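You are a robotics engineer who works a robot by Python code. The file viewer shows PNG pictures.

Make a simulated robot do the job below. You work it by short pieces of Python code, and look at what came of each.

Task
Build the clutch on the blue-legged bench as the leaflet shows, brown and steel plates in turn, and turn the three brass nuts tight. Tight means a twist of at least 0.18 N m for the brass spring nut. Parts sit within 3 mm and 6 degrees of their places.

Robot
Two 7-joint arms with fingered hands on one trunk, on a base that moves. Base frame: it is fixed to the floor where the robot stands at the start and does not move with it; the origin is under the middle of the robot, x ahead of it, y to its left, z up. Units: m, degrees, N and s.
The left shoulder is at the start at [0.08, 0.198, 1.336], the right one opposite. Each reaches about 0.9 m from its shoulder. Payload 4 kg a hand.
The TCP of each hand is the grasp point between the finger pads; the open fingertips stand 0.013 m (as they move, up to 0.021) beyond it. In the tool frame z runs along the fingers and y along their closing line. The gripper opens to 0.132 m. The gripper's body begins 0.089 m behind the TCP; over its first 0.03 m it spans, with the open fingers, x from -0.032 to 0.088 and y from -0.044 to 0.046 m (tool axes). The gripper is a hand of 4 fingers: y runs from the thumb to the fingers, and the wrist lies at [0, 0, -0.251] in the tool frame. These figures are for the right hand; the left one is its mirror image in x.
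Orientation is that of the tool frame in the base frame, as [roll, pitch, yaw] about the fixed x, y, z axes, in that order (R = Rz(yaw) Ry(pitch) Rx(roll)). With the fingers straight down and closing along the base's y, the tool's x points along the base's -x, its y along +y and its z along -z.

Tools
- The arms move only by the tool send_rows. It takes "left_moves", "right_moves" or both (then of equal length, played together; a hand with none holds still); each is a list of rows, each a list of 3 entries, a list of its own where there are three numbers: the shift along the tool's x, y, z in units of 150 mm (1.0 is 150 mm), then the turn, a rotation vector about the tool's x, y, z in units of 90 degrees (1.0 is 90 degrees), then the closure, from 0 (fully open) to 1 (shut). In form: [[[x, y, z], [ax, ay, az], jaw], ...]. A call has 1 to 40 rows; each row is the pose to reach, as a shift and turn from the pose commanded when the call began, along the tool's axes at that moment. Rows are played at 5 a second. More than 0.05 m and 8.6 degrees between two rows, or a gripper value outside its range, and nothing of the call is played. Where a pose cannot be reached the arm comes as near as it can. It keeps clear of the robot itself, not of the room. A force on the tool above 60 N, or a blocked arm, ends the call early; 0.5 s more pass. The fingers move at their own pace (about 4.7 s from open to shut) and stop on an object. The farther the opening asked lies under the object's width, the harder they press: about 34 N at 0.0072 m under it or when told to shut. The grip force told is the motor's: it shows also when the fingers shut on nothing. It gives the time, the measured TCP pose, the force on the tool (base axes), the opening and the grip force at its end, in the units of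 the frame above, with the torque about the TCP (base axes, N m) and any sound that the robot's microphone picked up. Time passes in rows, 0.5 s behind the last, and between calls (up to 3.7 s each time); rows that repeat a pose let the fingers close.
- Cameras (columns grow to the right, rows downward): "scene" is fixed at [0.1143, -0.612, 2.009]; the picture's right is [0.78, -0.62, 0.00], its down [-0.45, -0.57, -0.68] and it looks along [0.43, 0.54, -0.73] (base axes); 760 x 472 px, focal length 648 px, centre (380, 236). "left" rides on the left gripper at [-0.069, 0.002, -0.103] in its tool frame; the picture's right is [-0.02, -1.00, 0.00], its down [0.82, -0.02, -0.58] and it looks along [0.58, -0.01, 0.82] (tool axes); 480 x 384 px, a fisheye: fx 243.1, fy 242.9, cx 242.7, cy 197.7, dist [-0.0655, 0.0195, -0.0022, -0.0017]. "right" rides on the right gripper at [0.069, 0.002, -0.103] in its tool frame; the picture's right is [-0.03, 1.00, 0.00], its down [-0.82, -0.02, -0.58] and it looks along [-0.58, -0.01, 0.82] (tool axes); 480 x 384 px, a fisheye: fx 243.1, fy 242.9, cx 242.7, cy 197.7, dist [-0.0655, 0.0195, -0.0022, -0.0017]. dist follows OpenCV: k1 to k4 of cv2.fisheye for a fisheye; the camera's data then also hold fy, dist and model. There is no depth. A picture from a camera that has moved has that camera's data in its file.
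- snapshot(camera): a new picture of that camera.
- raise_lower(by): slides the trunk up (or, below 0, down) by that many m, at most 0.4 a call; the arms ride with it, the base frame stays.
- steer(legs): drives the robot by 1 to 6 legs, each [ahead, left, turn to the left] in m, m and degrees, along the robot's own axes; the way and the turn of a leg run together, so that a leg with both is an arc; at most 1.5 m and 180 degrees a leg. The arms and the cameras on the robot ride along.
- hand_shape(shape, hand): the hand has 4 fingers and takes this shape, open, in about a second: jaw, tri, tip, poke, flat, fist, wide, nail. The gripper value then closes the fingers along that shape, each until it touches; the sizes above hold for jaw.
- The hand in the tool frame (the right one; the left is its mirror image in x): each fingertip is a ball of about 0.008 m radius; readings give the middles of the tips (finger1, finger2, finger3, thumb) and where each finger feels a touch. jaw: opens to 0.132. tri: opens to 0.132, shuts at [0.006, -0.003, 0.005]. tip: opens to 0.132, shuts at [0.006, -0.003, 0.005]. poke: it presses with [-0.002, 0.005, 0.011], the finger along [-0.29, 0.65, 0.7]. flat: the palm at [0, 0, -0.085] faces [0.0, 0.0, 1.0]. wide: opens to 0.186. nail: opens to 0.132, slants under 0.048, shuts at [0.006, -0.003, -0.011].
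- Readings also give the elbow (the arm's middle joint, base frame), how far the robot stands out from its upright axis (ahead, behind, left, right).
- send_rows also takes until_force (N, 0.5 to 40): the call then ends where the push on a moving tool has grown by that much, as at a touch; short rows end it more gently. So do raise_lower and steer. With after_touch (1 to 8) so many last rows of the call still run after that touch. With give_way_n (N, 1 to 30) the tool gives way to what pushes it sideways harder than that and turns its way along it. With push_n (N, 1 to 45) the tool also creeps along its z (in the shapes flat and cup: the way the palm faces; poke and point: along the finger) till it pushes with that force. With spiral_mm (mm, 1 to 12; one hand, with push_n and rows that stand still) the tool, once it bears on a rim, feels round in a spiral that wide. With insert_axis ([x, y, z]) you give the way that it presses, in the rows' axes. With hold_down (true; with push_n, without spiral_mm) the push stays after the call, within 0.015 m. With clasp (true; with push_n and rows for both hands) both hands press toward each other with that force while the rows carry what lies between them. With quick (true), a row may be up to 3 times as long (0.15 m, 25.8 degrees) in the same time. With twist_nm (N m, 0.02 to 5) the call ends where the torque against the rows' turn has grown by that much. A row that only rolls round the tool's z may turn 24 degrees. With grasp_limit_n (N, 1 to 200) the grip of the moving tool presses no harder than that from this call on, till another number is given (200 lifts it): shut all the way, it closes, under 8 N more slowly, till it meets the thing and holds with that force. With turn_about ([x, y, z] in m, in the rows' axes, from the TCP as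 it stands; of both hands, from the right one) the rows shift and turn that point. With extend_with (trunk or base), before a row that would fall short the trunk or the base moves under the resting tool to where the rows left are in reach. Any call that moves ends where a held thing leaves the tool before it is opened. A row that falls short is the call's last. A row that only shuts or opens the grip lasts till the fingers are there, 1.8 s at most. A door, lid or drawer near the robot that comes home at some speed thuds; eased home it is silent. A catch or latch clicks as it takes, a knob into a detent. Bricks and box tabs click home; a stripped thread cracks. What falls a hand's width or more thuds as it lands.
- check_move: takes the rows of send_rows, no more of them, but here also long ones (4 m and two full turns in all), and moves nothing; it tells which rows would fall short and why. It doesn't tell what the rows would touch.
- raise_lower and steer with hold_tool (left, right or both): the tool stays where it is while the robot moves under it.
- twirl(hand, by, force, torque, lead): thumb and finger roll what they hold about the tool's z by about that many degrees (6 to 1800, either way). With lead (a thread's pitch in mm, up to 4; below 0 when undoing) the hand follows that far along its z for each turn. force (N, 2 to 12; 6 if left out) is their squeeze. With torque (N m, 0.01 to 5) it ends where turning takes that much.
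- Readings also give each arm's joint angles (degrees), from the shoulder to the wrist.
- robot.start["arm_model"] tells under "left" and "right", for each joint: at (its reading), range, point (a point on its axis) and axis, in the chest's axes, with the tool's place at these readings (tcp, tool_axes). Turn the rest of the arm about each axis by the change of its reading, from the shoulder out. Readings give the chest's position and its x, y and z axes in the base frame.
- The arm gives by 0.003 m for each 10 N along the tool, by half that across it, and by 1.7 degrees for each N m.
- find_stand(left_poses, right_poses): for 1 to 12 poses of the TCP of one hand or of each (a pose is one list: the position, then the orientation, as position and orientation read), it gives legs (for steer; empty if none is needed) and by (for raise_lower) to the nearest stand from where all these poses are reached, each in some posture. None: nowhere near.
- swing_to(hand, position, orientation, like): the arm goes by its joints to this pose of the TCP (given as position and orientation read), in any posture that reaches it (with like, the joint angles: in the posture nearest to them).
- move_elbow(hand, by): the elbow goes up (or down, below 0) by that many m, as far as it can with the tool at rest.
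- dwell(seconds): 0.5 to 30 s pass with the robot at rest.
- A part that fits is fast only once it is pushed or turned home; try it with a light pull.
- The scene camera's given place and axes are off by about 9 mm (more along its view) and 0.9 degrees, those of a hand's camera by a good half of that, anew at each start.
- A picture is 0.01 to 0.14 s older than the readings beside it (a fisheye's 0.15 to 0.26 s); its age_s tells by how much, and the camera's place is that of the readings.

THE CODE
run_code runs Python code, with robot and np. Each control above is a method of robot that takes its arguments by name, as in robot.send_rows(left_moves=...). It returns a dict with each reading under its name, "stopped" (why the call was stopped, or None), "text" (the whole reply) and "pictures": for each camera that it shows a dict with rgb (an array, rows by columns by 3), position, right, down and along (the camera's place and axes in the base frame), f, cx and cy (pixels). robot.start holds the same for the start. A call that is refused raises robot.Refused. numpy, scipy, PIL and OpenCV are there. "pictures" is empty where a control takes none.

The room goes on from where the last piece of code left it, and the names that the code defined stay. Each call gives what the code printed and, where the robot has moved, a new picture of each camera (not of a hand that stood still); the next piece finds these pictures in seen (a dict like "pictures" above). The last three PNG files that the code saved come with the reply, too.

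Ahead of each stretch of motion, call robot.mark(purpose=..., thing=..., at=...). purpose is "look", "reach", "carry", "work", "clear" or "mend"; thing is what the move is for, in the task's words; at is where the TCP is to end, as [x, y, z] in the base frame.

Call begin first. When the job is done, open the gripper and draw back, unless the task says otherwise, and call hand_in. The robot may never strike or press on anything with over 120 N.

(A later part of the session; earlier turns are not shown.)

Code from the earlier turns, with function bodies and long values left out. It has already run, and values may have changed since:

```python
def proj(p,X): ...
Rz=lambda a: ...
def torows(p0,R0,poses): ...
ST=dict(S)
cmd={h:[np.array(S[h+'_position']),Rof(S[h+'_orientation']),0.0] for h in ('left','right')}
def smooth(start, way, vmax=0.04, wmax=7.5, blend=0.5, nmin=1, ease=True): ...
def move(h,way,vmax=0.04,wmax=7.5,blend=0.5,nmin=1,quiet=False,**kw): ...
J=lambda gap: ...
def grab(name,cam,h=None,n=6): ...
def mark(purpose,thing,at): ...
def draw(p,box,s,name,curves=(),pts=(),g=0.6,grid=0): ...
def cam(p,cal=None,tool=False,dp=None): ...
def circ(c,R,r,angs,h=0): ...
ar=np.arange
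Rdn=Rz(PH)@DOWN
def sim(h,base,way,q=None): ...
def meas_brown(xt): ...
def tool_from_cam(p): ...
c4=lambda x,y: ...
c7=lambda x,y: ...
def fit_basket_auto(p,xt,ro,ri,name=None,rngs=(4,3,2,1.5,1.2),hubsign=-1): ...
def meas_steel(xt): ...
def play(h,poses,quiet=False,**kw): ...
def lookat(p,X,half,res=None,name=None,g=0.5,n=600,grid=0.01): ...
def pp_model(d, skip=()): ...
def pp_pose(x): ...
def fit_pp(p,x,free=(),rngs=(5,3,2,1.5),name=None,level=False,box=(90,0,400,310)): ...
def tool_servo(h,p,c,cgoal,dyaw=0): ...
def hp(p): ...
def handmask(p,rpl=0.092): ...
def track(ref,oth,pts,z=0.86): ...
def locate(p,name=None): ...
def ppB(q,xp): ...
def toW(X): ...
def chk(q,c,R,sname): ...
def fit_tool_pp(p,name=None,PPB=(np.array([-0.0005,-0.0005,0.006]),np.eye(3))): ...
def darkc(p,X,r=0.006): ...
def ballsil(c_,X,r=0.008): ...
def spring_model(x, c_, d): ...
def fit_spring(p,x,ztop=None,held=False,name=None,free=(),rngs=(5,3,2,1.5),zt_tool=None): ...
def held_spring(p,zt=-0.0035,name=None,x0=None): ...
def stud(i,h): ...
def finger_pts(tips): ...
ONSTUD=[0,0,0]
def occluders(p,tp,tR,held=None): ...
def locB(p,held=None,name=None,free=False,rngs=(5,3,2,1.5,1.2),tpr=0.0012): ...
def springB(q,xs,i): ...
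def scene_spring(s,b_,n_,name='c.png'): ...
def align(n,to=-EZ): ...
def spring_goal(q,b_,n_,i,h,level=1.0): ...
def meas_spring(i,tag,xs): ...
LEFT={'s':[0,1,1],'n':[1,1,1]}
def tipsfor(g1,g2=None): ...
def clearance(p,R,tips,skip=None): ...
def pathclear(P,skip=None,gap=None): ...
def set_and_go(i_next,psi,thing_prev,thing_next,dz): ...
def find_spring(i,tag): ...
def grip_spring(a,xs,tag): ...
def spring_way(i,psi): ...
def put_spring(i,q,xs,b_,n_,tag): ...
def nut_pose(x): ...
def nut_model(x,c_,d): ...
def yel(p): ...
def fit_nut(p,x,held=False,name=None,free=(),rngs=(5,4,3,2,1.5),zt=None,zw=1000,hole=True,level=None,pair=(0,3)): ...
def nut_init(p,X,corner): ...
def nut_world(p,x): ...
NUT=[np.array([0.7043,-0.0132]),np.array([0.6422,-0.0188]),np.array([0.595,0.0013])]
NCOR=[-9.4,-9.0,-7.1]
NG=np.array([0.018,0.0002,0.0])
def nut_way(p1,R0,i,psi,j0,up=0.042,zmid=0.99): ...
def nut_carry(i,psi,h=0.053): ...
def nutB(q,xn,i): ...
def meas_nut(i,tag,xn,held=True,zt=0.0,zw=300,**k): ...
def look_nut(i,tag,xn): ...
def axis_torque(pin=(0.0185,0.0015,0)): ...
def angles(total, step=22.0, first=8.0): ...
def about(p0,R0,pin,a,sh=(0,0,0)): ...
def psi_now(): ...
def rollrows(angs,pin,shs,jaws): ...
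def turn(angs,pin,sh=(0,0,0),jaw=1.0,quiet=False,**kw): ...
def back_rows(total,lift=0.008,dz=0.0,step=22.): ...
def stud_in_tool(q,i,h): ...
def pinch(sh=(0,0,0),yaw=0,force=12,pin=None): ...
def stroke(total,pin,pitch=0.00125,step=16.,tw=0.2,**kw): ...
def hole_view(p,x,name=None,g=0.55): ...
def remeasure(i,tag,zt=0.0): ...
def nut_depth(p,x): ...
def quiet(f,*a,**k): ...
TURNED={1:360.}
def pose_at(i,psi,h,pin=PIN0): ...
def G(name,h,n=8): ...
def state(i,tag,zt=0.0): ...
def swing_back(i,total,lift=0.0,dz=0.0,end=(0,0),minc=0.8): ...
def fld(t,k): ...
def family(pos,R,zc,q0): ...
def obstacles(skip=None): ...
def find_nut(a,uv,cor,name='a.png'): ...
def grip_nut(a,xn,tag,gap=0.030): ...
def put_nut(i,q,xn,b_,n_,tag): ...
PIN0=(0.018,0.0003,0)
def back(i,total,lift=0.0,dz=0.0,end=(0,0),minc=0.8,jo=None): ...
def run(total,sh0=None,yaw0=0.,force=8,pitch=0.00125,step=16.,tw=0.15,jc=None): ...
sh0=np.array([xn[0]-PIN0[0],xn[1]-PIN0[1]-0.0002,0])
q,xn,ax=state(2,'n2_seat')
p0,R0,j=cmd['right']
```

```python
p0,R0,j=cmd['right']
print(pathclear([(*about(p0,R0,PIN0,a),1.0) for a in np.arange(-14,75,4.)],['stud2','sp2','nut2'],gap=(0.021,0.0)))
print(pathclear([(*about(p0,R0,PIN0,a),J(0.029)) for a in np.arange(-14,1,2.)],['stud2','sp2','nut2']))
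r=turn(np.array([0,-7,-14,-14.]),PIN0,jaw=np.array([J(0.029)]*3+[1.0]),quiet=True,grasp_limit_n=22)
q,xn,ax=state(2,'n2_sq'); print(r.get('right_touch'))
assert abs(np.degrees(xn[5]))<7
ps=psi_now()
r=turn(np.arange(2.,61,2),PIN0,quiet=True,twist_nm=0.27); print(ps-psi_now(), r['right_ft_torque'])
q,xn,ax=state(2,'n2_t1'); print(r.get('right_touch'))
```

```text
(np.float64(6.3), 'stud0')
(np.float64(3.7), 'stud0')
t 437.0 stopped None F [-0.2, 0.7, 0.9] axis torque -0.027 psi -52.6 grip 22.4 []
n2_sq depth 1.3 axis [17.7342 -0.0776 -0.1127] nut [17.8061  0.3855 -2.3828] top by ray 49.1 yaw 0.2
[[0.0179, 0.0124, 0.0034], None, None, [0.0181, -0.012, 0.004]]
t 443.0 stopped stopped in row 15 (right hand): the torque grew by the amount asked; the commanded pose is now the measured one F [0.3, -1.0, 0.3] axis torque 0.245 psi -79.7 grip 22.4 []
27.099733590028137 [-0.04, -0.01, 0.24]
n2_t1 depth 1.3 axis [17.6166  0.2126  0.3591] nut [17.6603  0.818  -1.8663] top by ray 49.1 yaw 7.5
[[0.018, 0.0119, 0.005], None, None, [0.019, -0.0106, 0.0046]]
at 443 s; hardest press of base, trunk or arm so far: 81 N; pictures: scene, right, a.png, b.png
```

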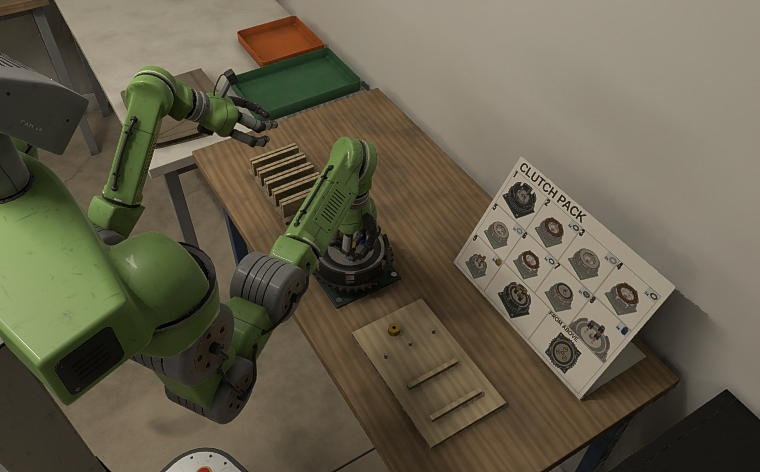

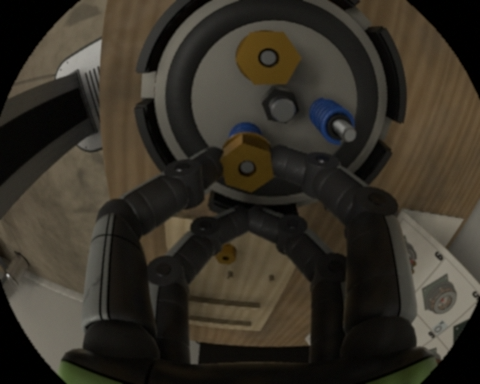

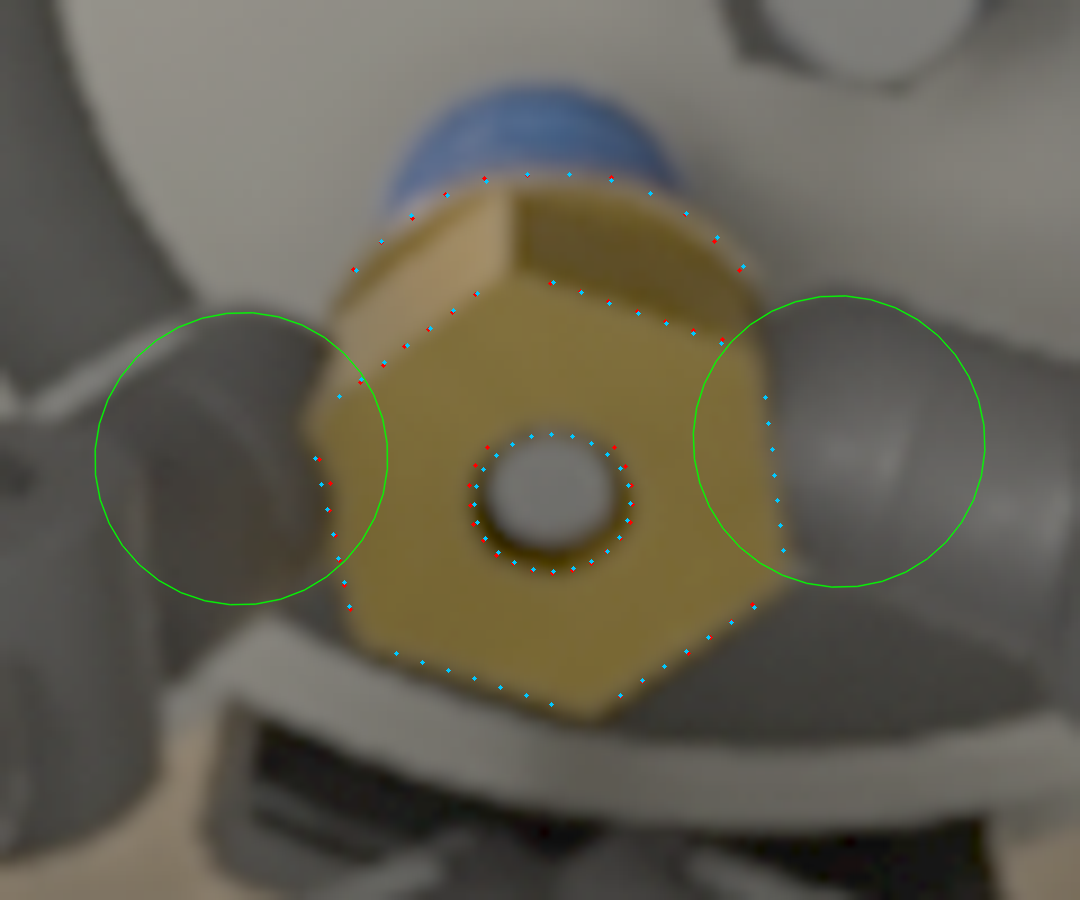

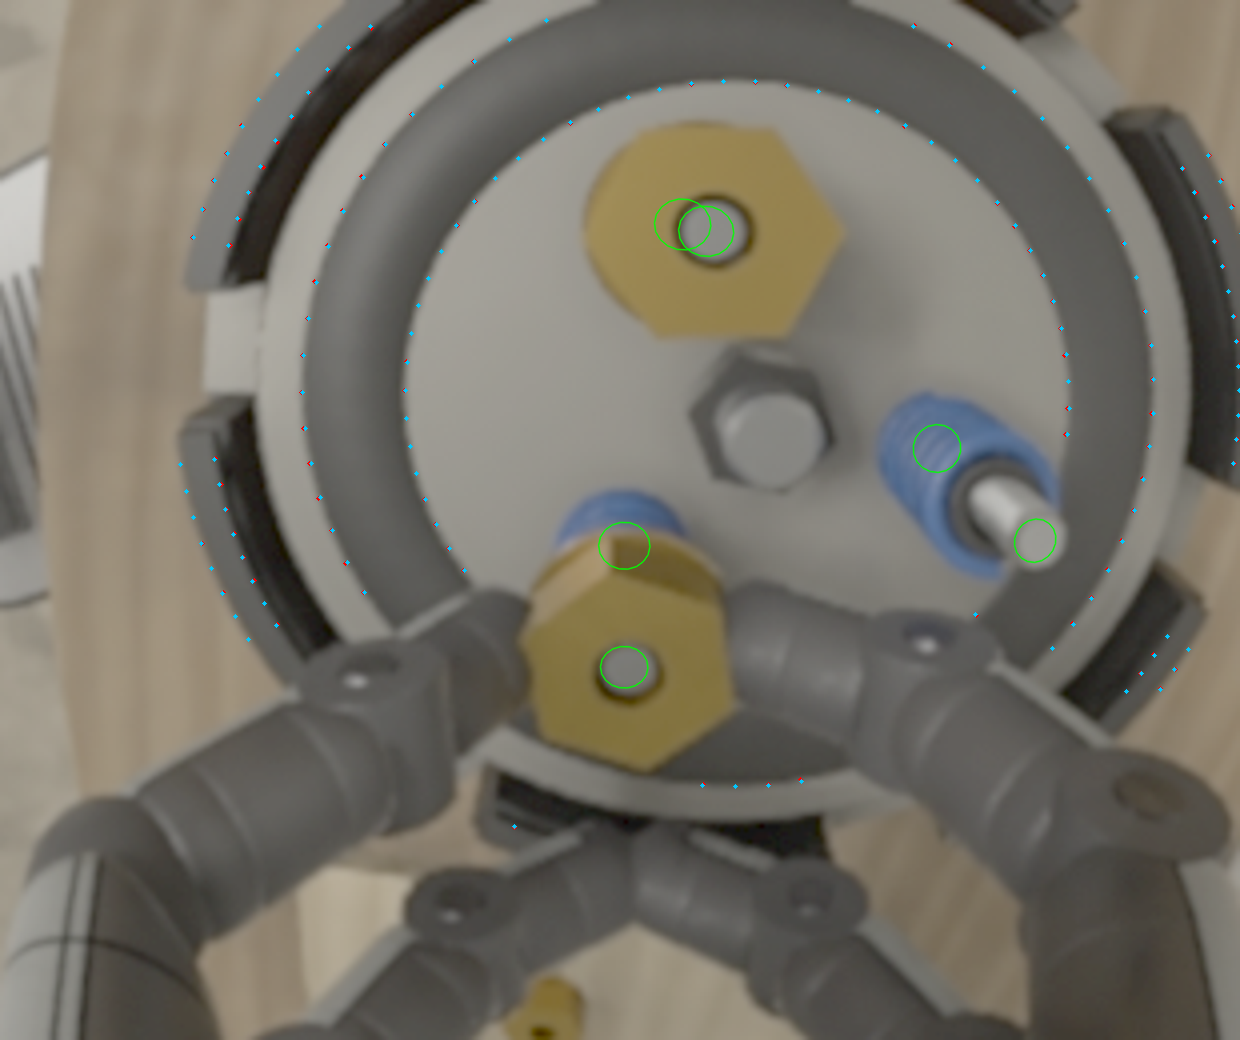

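```python
ps=psi_now()
r=turn(np.arange(3.,16,3),PIN0,quiet=True,twist_nm=0.14); print(ps-psi_now(), r['right_ft_torque'])
q,xn,ax=state(2,'n2_t2'); print(r.get('right_touch'))
print(NG,NUT,NCOR)
```

```text
t 444.9 stopped None F [0.4, 0.6, 0.1] axis torque 0.295 psi -94.6 grip 21.8 []
14.999831730648026 [0.0, -0.04, 0.29]
n2_t2 depth 1.1 axis [17.4861  0.3229  0.4144] nut [18.0561  0.893  -2.1379] top by ray 48.5 yaw 13.7
[[0.0166, 0.0126, 0.0054], None, None, [0.0185, -0.0117, 0.004]]
[0.018  0.0002 0.    ] [array([ 0.7043, -0.0132]), array([ 0.6422, -0.0188]), array([ 0.5911, -0.0271])] [-9.4, -9.0, np.float64(-7.673979799616973)]
at 445 s; hardest press of base, trunk or arm so far: 81 N; pictures: scene, right, a.png, b.png
```

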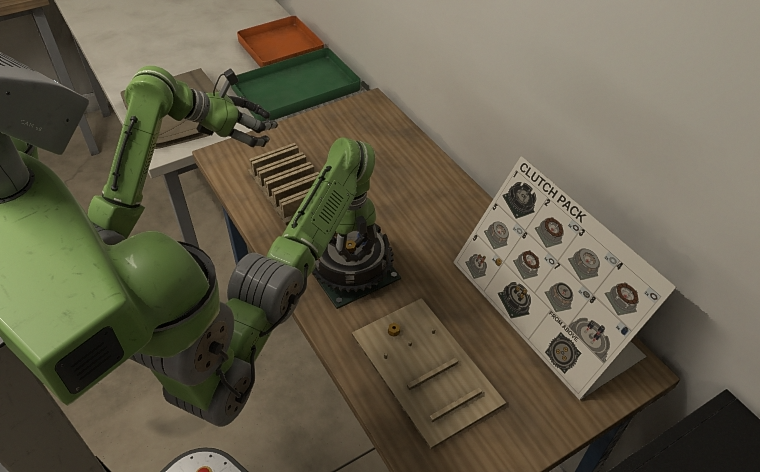

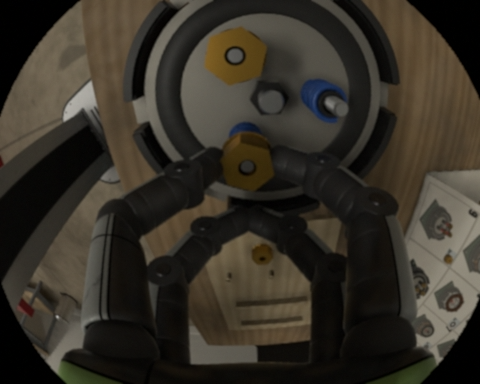

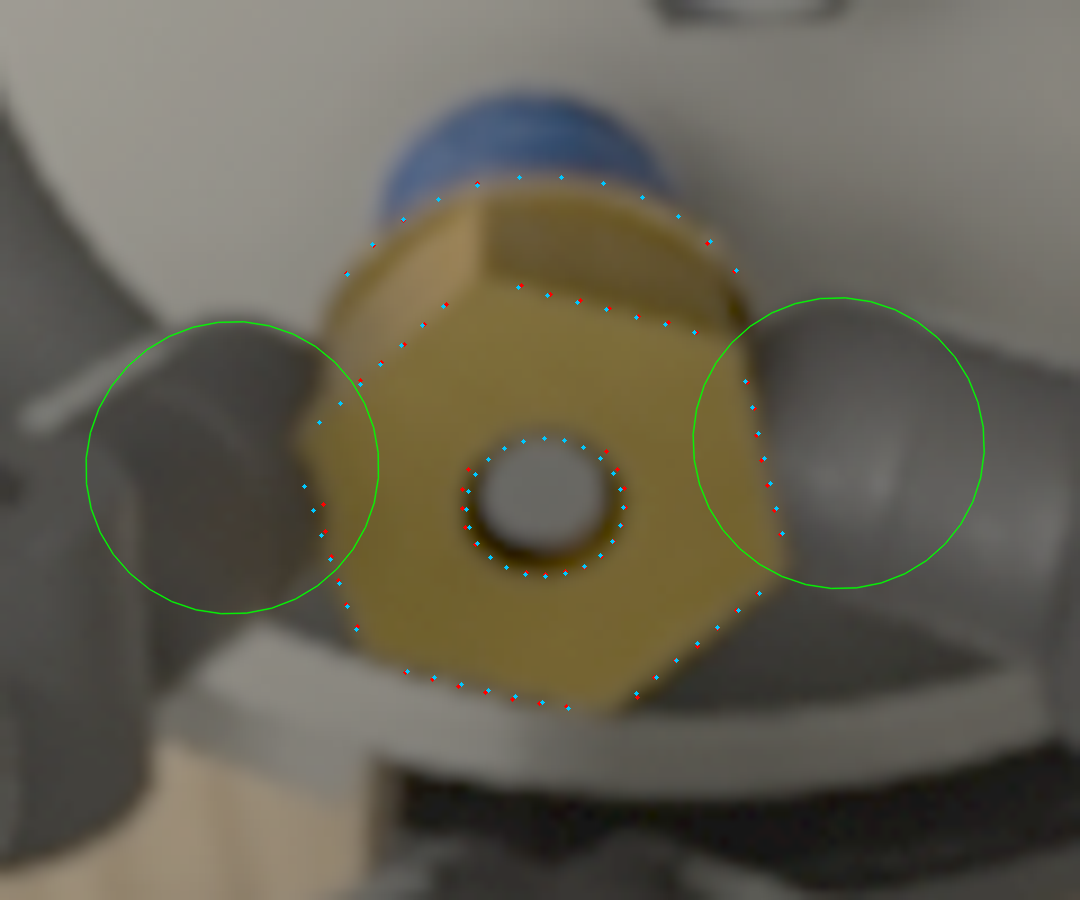

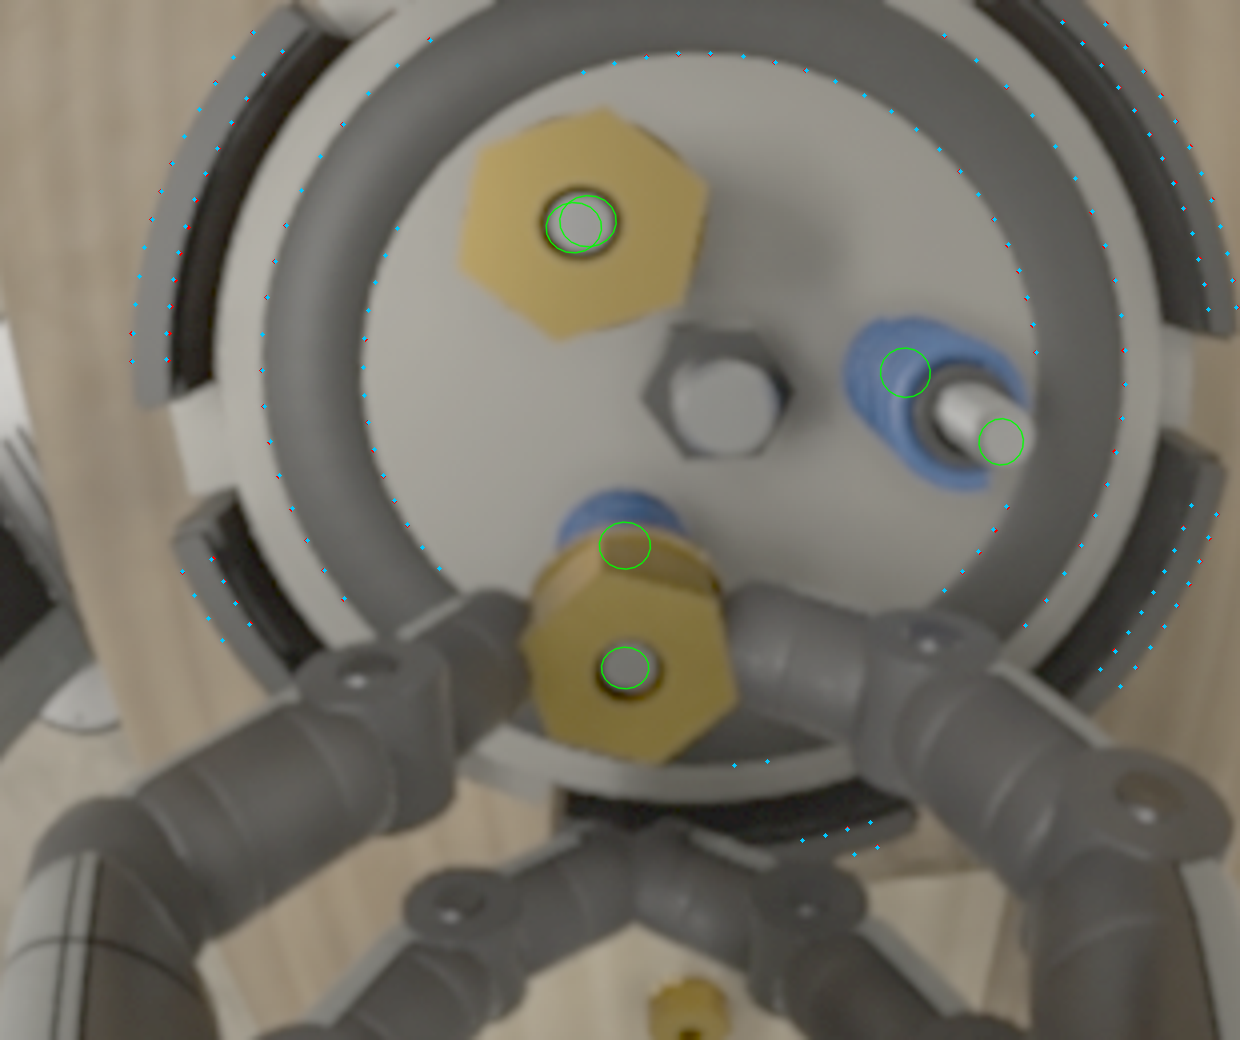

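```python
ONSTUD[2]=2
s=grab('Sn3','scene','right',8)
uv=proj(cam(s),np.array([np.r_[NUT[1],0.873]])); print(uv)
draw(s,(370,310,450,370),10,'a.png',curves=[proj(cam(s),circ(np.r_[NUT[1],0.873],Rz(NCOR[1]),0.0133,ar(0,361,60)))],g=0.6)
p0,R0,_=cmd['right']
for psi in (-2,58):
    P,pg,way=nut_way(p0,R0,1,psi,J(0.031),up=0.025,zmid=0.985)
    print(psi,len(P),pg,pathclear(P[3:]),pathclear(P,['nut2','stud2','sp2']))
    print(robot.check_move(right_moves=torows(p0,R0,P[:40]))['text'])
```

```text
[[393.4563 327.304 ]]
-2 16 [ 0.6599 -0.0219  0.874 ] (np.float64(14.9), 'n1') (np.float64(14.9), 'n1')
every row is in reach
right fingertips at the last pose, as now bent (base frame): [[0.644, -0.001, 0.893], [0.677, -0.019, 0.894], [0.676, -0.028, 0.894], [0.638, -0.034, 0.894]]
58 24 [ 0.6537 -0.005   0.874 ] (np.float64(9.7), 'nut2') (np.float64(14.9), 'n1')
every row is in reach
right fingertips at the last pose, as now bent (base frame): [[0.628, -0.007, 0.893], [0.66, 0.013, 0.894], [0.667, 0.007, 0.894], [0.653, -0.028, 0.894]]
at 445 s; hardest press of base, trunk or arm so far: 81 N; pictures: scene, a.png
```

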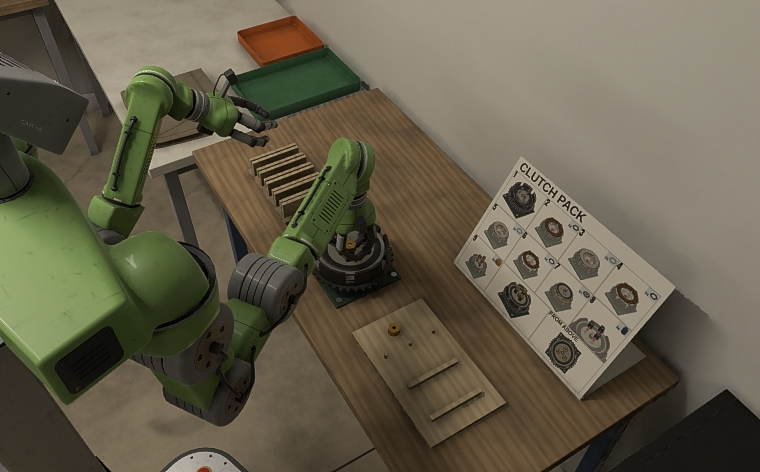

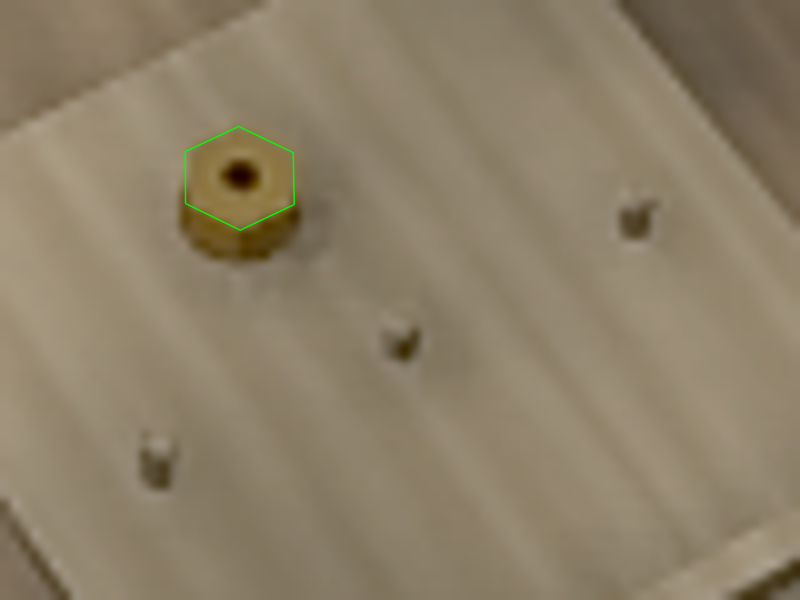

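```python
ch=ST['chest position'] if 'chest position' in ST else [k for k in ST if 'chest' in k]; print(ch)
base=[ch[0],ch[1],11.9,ch[2]-1.335]
for psi in (-2,58):
    P,pg,way=nut_way(p0,R0,1,psi,J(0.031),up=0.025,zmid=0.985)
    Rs=Rz(psi)@Rdn
    print(psi, clearance(pg,Rs,tipsfor(0.036),['n1']))
    sim('right',base,[(p,R) for p,R,j in way]+[(pg,Rs),(pg+[0,0,0.05],Rs),pose_at(0,80,0.07),pose_at(0,80,0.055),pose_at(0,20,0.055),pose_at(0,-40,0.055)])
for ps in range(90,-50,-10):
    print(ps,[clearance(*pose_at(0,ps,h),tipsfor(0.02,0.0),['stud0','sp0','nut0']) for h in (0.055,0.052,0.0505)],[clearance(*pose_at(0,ps,h),tipsfor(0.029),['stud0','sp0','nut0']) for h in (0.0565,0.0505)])
```

```text
[0.0954, 0.1003, 1.3142]
-2 (np.float64(3.0), 'tray')
    [ -14.   10.   86.   10.   49. -134.   87.] 0.0 [0.3857 0.0071 1.2005]
    [  -5.   -1.   85.   26.   56. -143.   34.] 0.0 [ 0.3734 -0.028   1.165 ]
    [   3.   -5.   71.   44.   56. -143.  -16.] 0.0 [ 0.3648 -0.0544  1.1124]
    [   5.   -5.   64.   48.   52. -137.  -22.] 0.0 [ 0.3602 -0.059   1.0929]
    [   5.   -4.   60.   49.   49. -132.  -25.] 0.0 [ 0.358  -0.0593  1.0822]
    [   5.   -5.   69.   46.   55. -142.  -19.] 0.0 [ 0.3628 -0.0587  1.1063]
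    [ -17.   37.   37.   37.   56. -143.  -78.] 0.0 [0.453  0.0528 1.1689]
    [ -17.   37.   34.   38.   54. -141.  -80.] 0.0 [0.4517 0.052  1.1604]
    [ -15.   36.   42.   28.   50. -134.  -26.] 0.0 [0.4556 0.0447 1.1798]
    [ -14.   31.   54.   18.   47. -130.   29.] 0.0 [0.4448 0.033  1.1928]
58 (np.float64(3.0), 'tray')
    [ -14.   10.   86.   10.   49. -134.   87.] 0.0 [0.3857 0.0071 1.2005]
    [  -6.   -0.   80.   33.   60. -149.    7.] 0.0 [ 0.3754 -0.0239  1.1512]
    [   1.   -1.   58.   59.   67. -156.  -63.] 0.0 [ 0.3683 -0.0475  1.0855]
    [   3.    0.   48.   64.   61. -149.  -71.] 0.0 [ 0.3626 -0.0527  1.0634]
    [   3.    2.   43.   66.   56. -143.  -75.] 0.0 [ 0.3592 -0.0533  1.0523]
    [   3.   -1.   56.   60.   65. -154.  -66.] 0.0 [ 0.3659 -0.0522  1.0787]
    [ -17.   38.   33.   40.   58. -146.  -76.] 0.0 [0.4544 0.0535 1.1627]
    [ -17.   38.   31.   42.   56. -143.  -78.] 0.0 [0.4529 0.0527 1.1543]
    [ -15.   37.   38.   32.   51. -136.  -25.] 0.0 [0.4567 0.0453 1.1724]
    [ -14.   31.   51.   22.   49. -132.   31.] 0.0 [0.4458 0.0335 1.1841]
90 [(np.float64(7.5), 'nut1'), (np.float64(5.2), 'nut1'), (np.float64(4.1), 'nut1')] [(np.float64(1.4), 'nut1'), (np.float64(-3.0), 'nut1')]
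80 [(np.float64(8.1), 'nut1'), (np.float64(6.1), 'nut1'), (np.float64(5.1), 'nut1')] [(np.float64(7.1), 'nut1'), (np.float64(3.3), 'nut1')]
70 [(np.float64(6.1), 'nut1'), (np.float64(3.9), 'nut1'), (np.float64(2.7), 'nut1')] [(np.float64(4.9), 'nut1'), (np.float64(0.5), 'nut1')]
60 [(np.float64(5.5), 'nut1'), (np.float64(3.2), 'nut1'), (np.float64(2.0), 'nut1')] [(np.float64(4.2), 'nut1'), (np.float64(-0.4), 'nut1')]
50 [(np.float64(6.1), 'nut1'), (np.float64(3.9), 'nut1'), (np.float64(2.7), 'nut1')] [(np.float64(4.8), 'nut1'), (np.float64(0.4), 'nut1')]
40 [(np.float64(8.0), 'nut1'), (np.float64(6.0), 'nut1'), (np.float64(4.9), 'nut1')] [(np.float64(6.9), 'nut1'), (np.float64(3.1), 'nut1')]
30 [(np.float64(11.1), 'nut1'), (np.float64(9.5), 'nut1'), (np.float64(8.7), 'nut1')] [(np.float64(10.3), 'nut1'), (np.float64(7.3), 'nut1')]
20 [(np.float64(15.2), 'nut1'), (np.float64(13.9), 'nut1'), (np.float64(13.4), 'nut1')] [(np.float64(14.6), 'nut1'), (np.float64(12.5), 'nut1')]
10 [(np.float64(19.4), 'nut1'), (np.float64(18.6), 'nut1'), (np.float64(18.2), 'nut1')] [(np.float64(19.2), 'nut1'), (np.float64(17.9), 'nut1')]
0 [(np.float64(23.6), 'nut1'), (np.float64(23.0), 'basket'), (np.float64(21.5), 'basket')] [(np.float64(23.6), 'nut1'), (np.float64(21.5), 'basket')]
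-10 [(np.float64(19.3), 'nut2'), (np.float64(18.6), 'nut2'), (np.float64(18.3), 'nut2')] [(np.float64(19.2), 'nut2'), (np.float64(18.1), 'nut2')]
-20 [(np.float64(14.8), 'nut2'), (np.float64(13.7), 'nut2'), (np.float64(13.1), 'nut2')] [(np.float64(14.3), 'nut2'), (np.float64(12.5), 'nut2')]
-30 [(np.float64(10.6), 'nut2'), (np.float64(9.0), 'nut2'), (np.float64(8.2), 'nut2')] [(np.float64(9.8), 'nut2'), (np.float64(6.9), 'nut2')]
-40 [(np.float64(7.1), 'nut2'), (np.float64(5.1), 'nut2'), (np.float64(4.2), 'nut2')] [(np.float64(6.1), 'nut2'), (np.float64(2.3), 'nut2')]
at 445 s; hardest press of base, trunk or arm so far: 81 N; pictures: none, as the robot has not moved
```

```python
p0,R0,_=cmd['right']
P,pg,way=nut_way(p0,R0,1,-2,J(0.031),up=0.025,zmid=0.985)
mark('clear','second brass nut',p0+[0,0,0.025])
r=play('right',[(p0,R0,J(0.031))],quiet=True); print(r.get('right_touch'),r['right_finger_gap'],r['right_ft_torque'])
assert r['right_finger_gap']>0.027
thing='third brass nut'; mark('reach',thing,pg)
r=play('right',P,quiet=True); print(r['right_joint angles'],r.get('right_touch'),r['right_ft_force'])
a=G('Rn3h','right',12)
uv=proj(cam(a),np.array([np.r_[NUT[1],0.873]]))[0]; print(uv)
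xn=find_nut(a,uv,NCOR[1]); print(xn[:3]*1e3,np.degrees(xn[3:]))
```

```text
None 0.0319 [0.03, -0.01, 0.02]
[4.6, -6.7, 69.2, 43.3, 49.6, -133.9, -23.4] None [-0.3, 0.0, -0.1]
[244.2512 146.7809]
nut top in tool [16.1922 -0.9342 25.3132] rot [-0.069   0.0173 -0.5754] {} rms 0.30 {'bot': 12, 'hole': 24, 'in': 10, 'sil': 28}
(array([ 0.6429, -0.0194,  0.8736]), np.float64(-10.381293742406275))
[16.1922 -0.9342 25.3132] [-0.069   0.0173 -0.5754]
at 450 s; hardest press of base, trunk or arm so far: 81 N; pictures: scene, right, a.png
```

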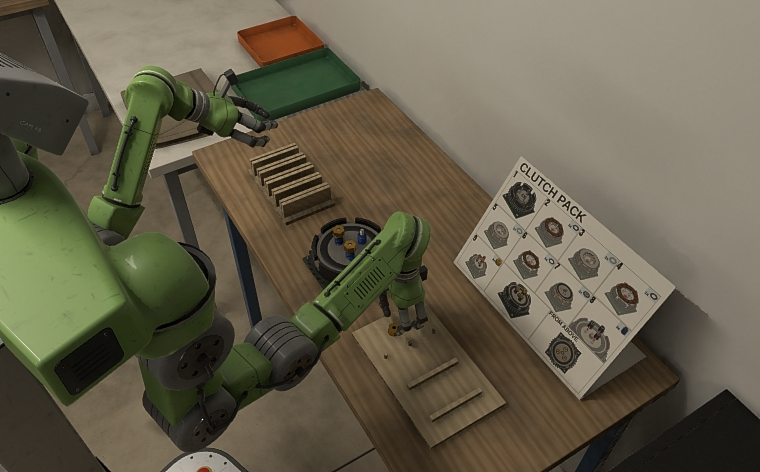

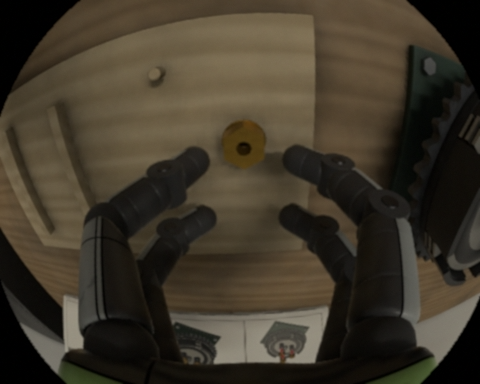

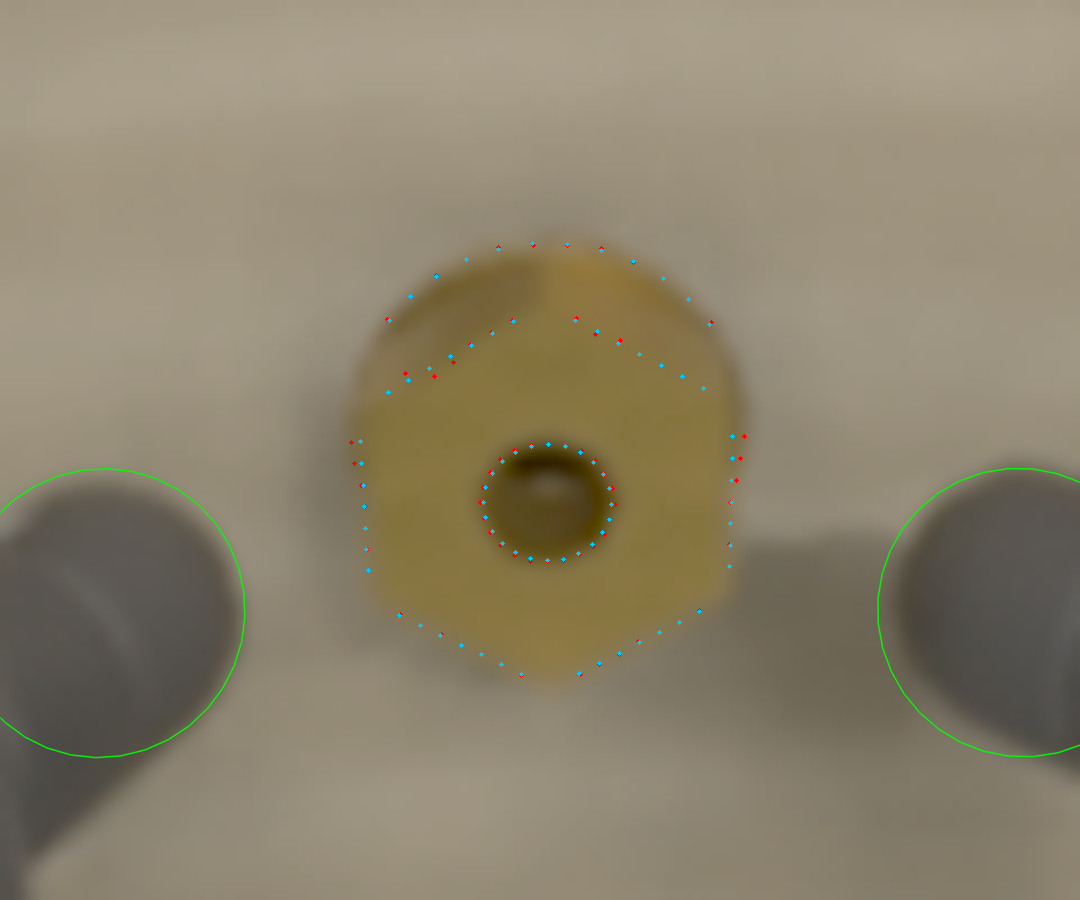

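```python
a,xn=grip_nut(a,xn,'n3g')
print(xn[:3]*1e3,np.degrees(xn[3:]))
d=xn[:3]-np.array([0.018,0.0004,-0.0002]); assert np.linalg.norm(d)<0.003,d
pt,Rt=tool_servo('right',a,xn[:3],[0.018,0.0004,-0.0002])
r=play('right',[(pt,Rt,cmd['right'][2]),(pt,Rt,1.0)],quiet=True,grasp_limit_n=10)
print(r.get('right_touch'),r['right_finger_gap'],r['right_gripper_force'],r['right_ft_force'],r['right_position'])
a=G('Rn3c','right',12); xn=fit_nut(a,np.r_[NG,0,0,0],zt=0.0,zw=300,held=True,name='a.png'); XN3=xn.copy()
```

```text
nut top in tool [18.1965 -0.1101  0.2341] rot [-0.0435  0.1472  0.0018] {} rms 0.43 {'bot': 12, 'hole': 24, 'in': 13, 'sil': 25}
(array([ 0.6432, -0.0201,  0.8746]), np.float64(-9.892043296830167)) [[0.019, 0.0216, 0.0142], [-0.0189, 0.0212, 0.0139], None, [0.0185, -0.0242, 0.0137]] [0.2, -1.0, 1.9] [4.9, -6.0, 65.0, 44.2, 46.5, -129.3, -26.7]
[18.1965 -0.1101  0.2341] [-0.0435  0.1472  0.0018]
[[0.0178, 0.0132, 0.0045], None, None, [0.0183, -0.0117, 0.0057]] 0.0125 10.3 [0.1, -0.9, 2.6] [0.6598, -0.0237, 0.8741]
nut top in tool [17.9561  1.2059  0.4394] rot [ 0.3617  0.1434 -0.3401] {} rms 0.21 {'bot': 12, 'hole': 24, 'in': 13, 'sil': 21}
at 454 s; hardest press of base, trunk or arm so far: 81 N; pictures: scene, right, a.png
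```

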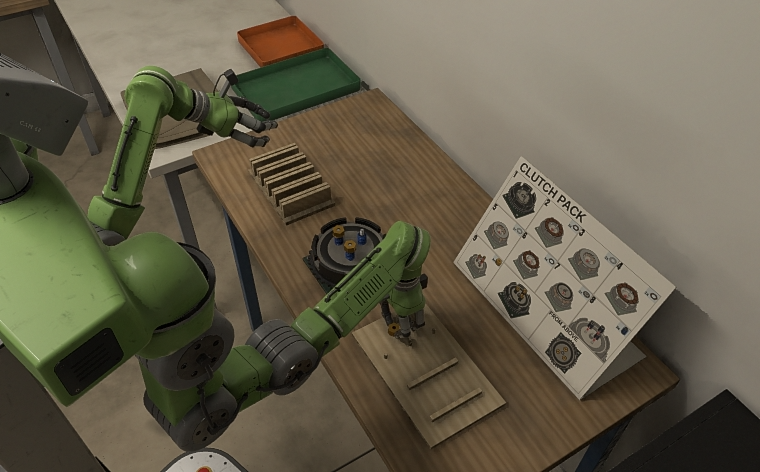

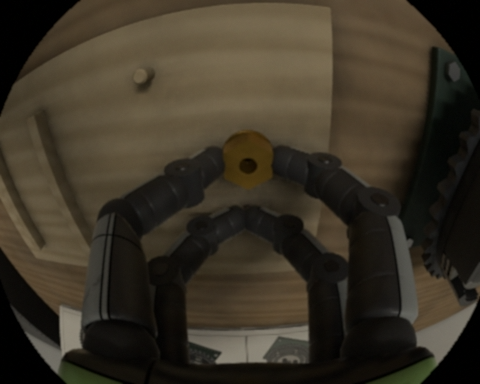

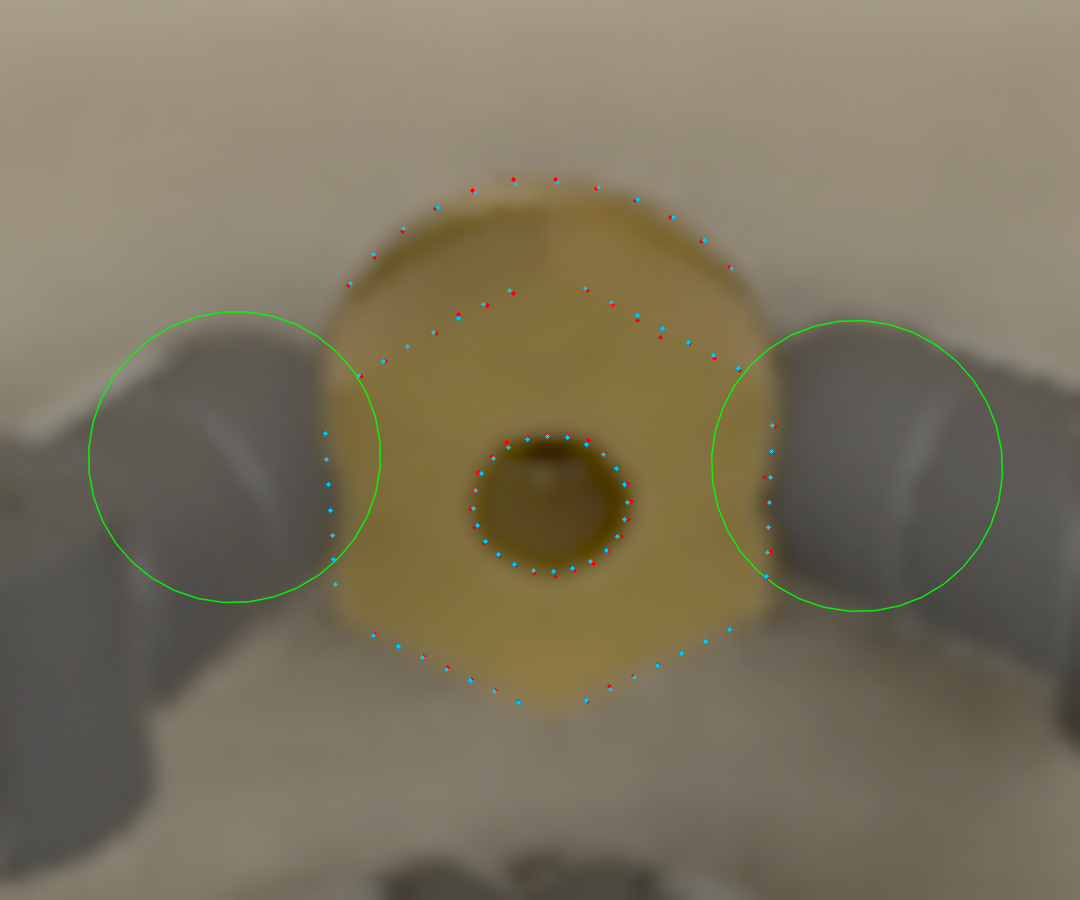

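```python
LEFT['n']=[0,0,0]
way=nut_carry(0,80)
P=smooth(tuple(cmd['right']),way,0.03,7.5,0.5)
print(len(P),pathclear(P[2:],['stud0','sp0'],gap=(0.02,0.0)))
mn=[]
for p,R,j in P:
    b=p+R@np.array([0.018,0.001,0.0145])
    for k,(c,r_,z) in obstacles(['stud0','sp0','tray']).items():
        mn.append((round(1e3*np.hypot(max(np.linalg.norm(b[:2]-c)-r_-0.014,0),max(b[2]-z,0)),1),k))
print(sorted(mn)[:5])
assert sorted([m for m in mn if m[1]!='tray'])[0][0]>8
mark('carry',thing,pose_at(0,80,0.055)[0])
r=move('right',way,vmax=0.03,quiet=True); print(r.get('right_touch'),r['right_gripper_force'],r['right_joint angles'])
q,xn,b_,n_=meas_nut(0,'n3o',XN3,zt=0.0004)
```

```text
16 (np.float64(14.8), 'nut2')
[(np.float64(17.5), 'nut2'), (np.float64(18.6), 'nut2'), (np.float64(22.6), 'nut2'), (np.float64(23.7), 'nut2'), (np.float64(24.1), 'nut1')]
[[0.0182, 0.0117, 0.0036], None, None, [0.0171, -0.011, 0.0044]] 9.8 [-16.7, 35.4, 41.8, 32.2, 54.2, -140.1, -79.9]
nut top in tool [19.2472  1.1171 -2.4243] rot [ 5.6038  1.4226 -2.9258] {} rms 0.41 {'bot': 8, 'hole': 19, 'in': 14, 'sil': 21}
tool corr [-2.1711 -0.401  -0.9083] [0.0306 0.1123 0.0022] [] rms 0.28 {'r1': 40, 'r2': 50, 'tin': 43, 'tout': 28} | vs cmd [-0.8261 -0.4453  1.0299] [ 0.3876 -0.2121 -0.3223]
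nut bottom from stud top [-0.8598 -2.0625 10.8779] top [-2.1844 -1.5825 71.8068] lean [ 5.4208 -1.9644] corner az 17.0
at 457 s; hardest press of base, trunk or arm so far: 81 N; pictures: scene, right, a.png, b.png
```

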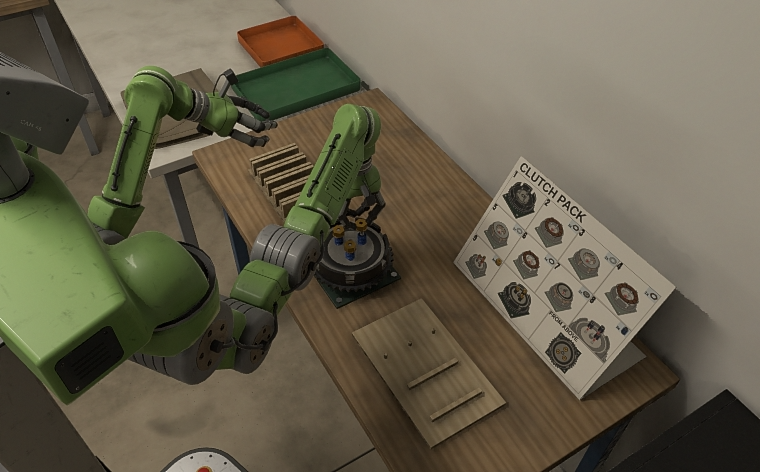

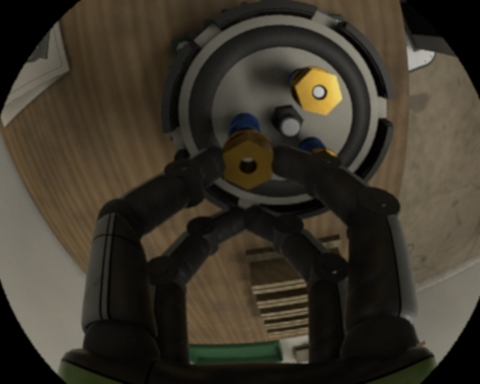

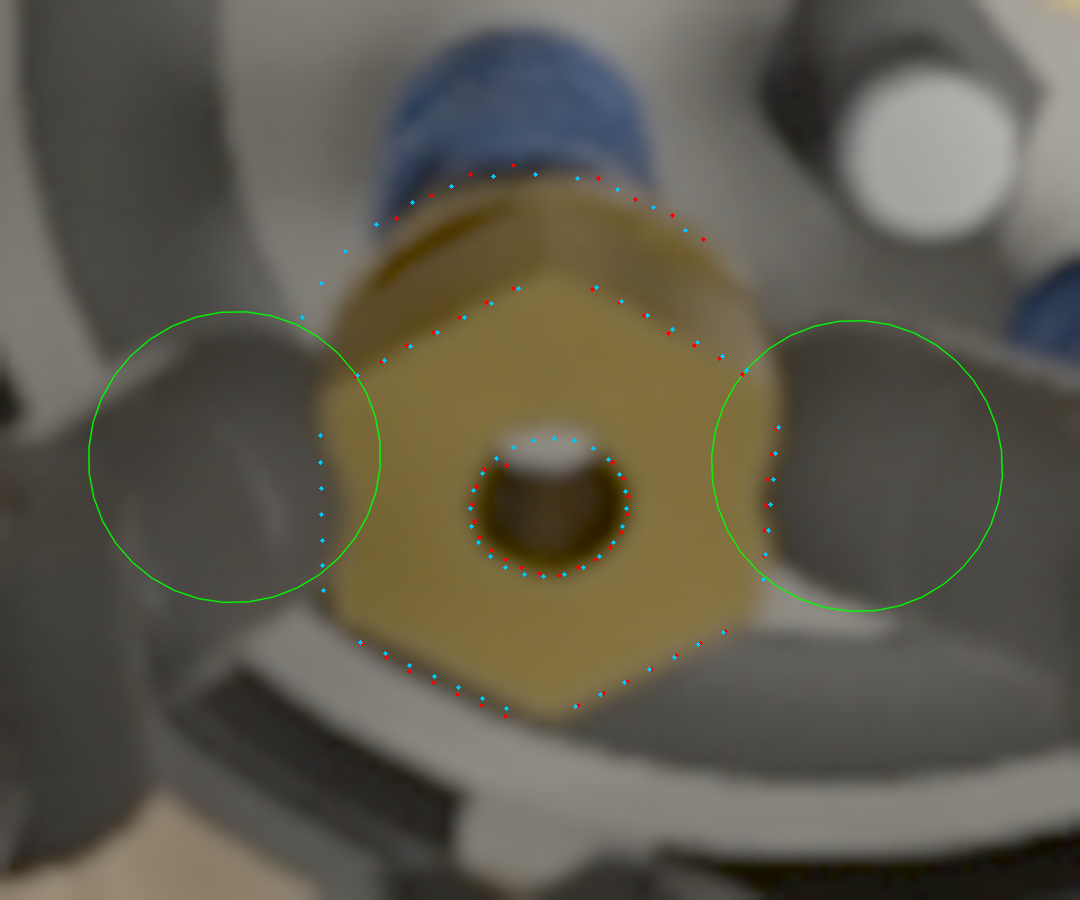

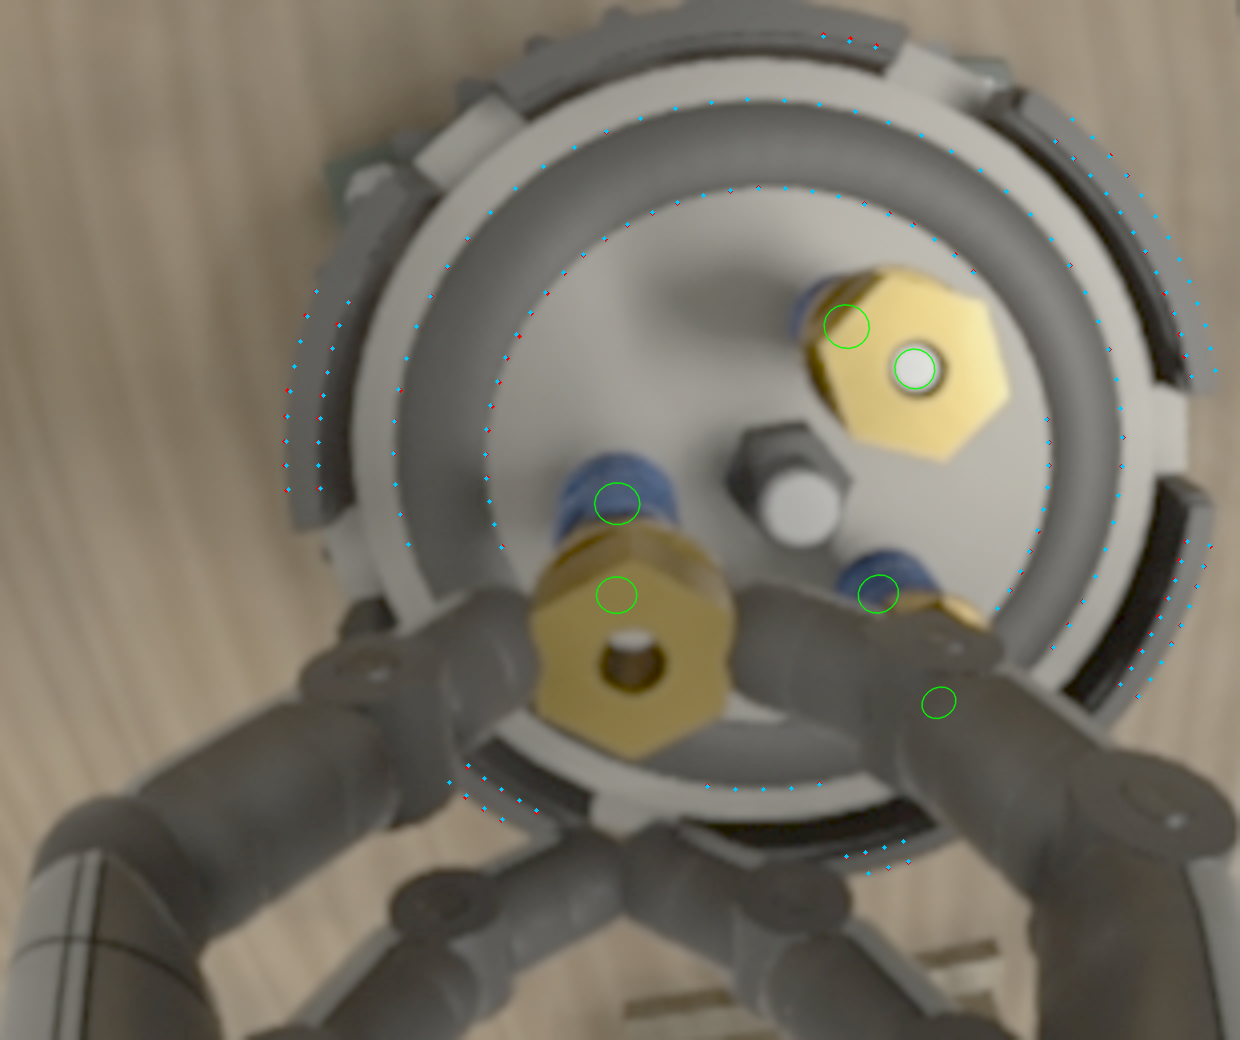

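```python
q,b_,n_=look_nut(0,'n3o2',XN3)
```

```text
tool corr [-2.1721 -0.4045 -0.9275] [0.0326 0.1152 0.0023] [] rms 0.28 {'r1': 40, 'r2': 50, 'tin': 43, 'tout': 30} | vs cmd [-0.8271 -0.4488  1.0108] [ 0.3896 -0.2092 -0.3222]
nut bottom from stud top [-1.9199 -0.2278  7.9341] top [-2.0393 -0.2789 68.9335] lean [0.4887 0.2089] corner az 19.6
at 457 s; hardest press of base, trunk or arm so far: 81 N; pictures: b.png, a.png
```

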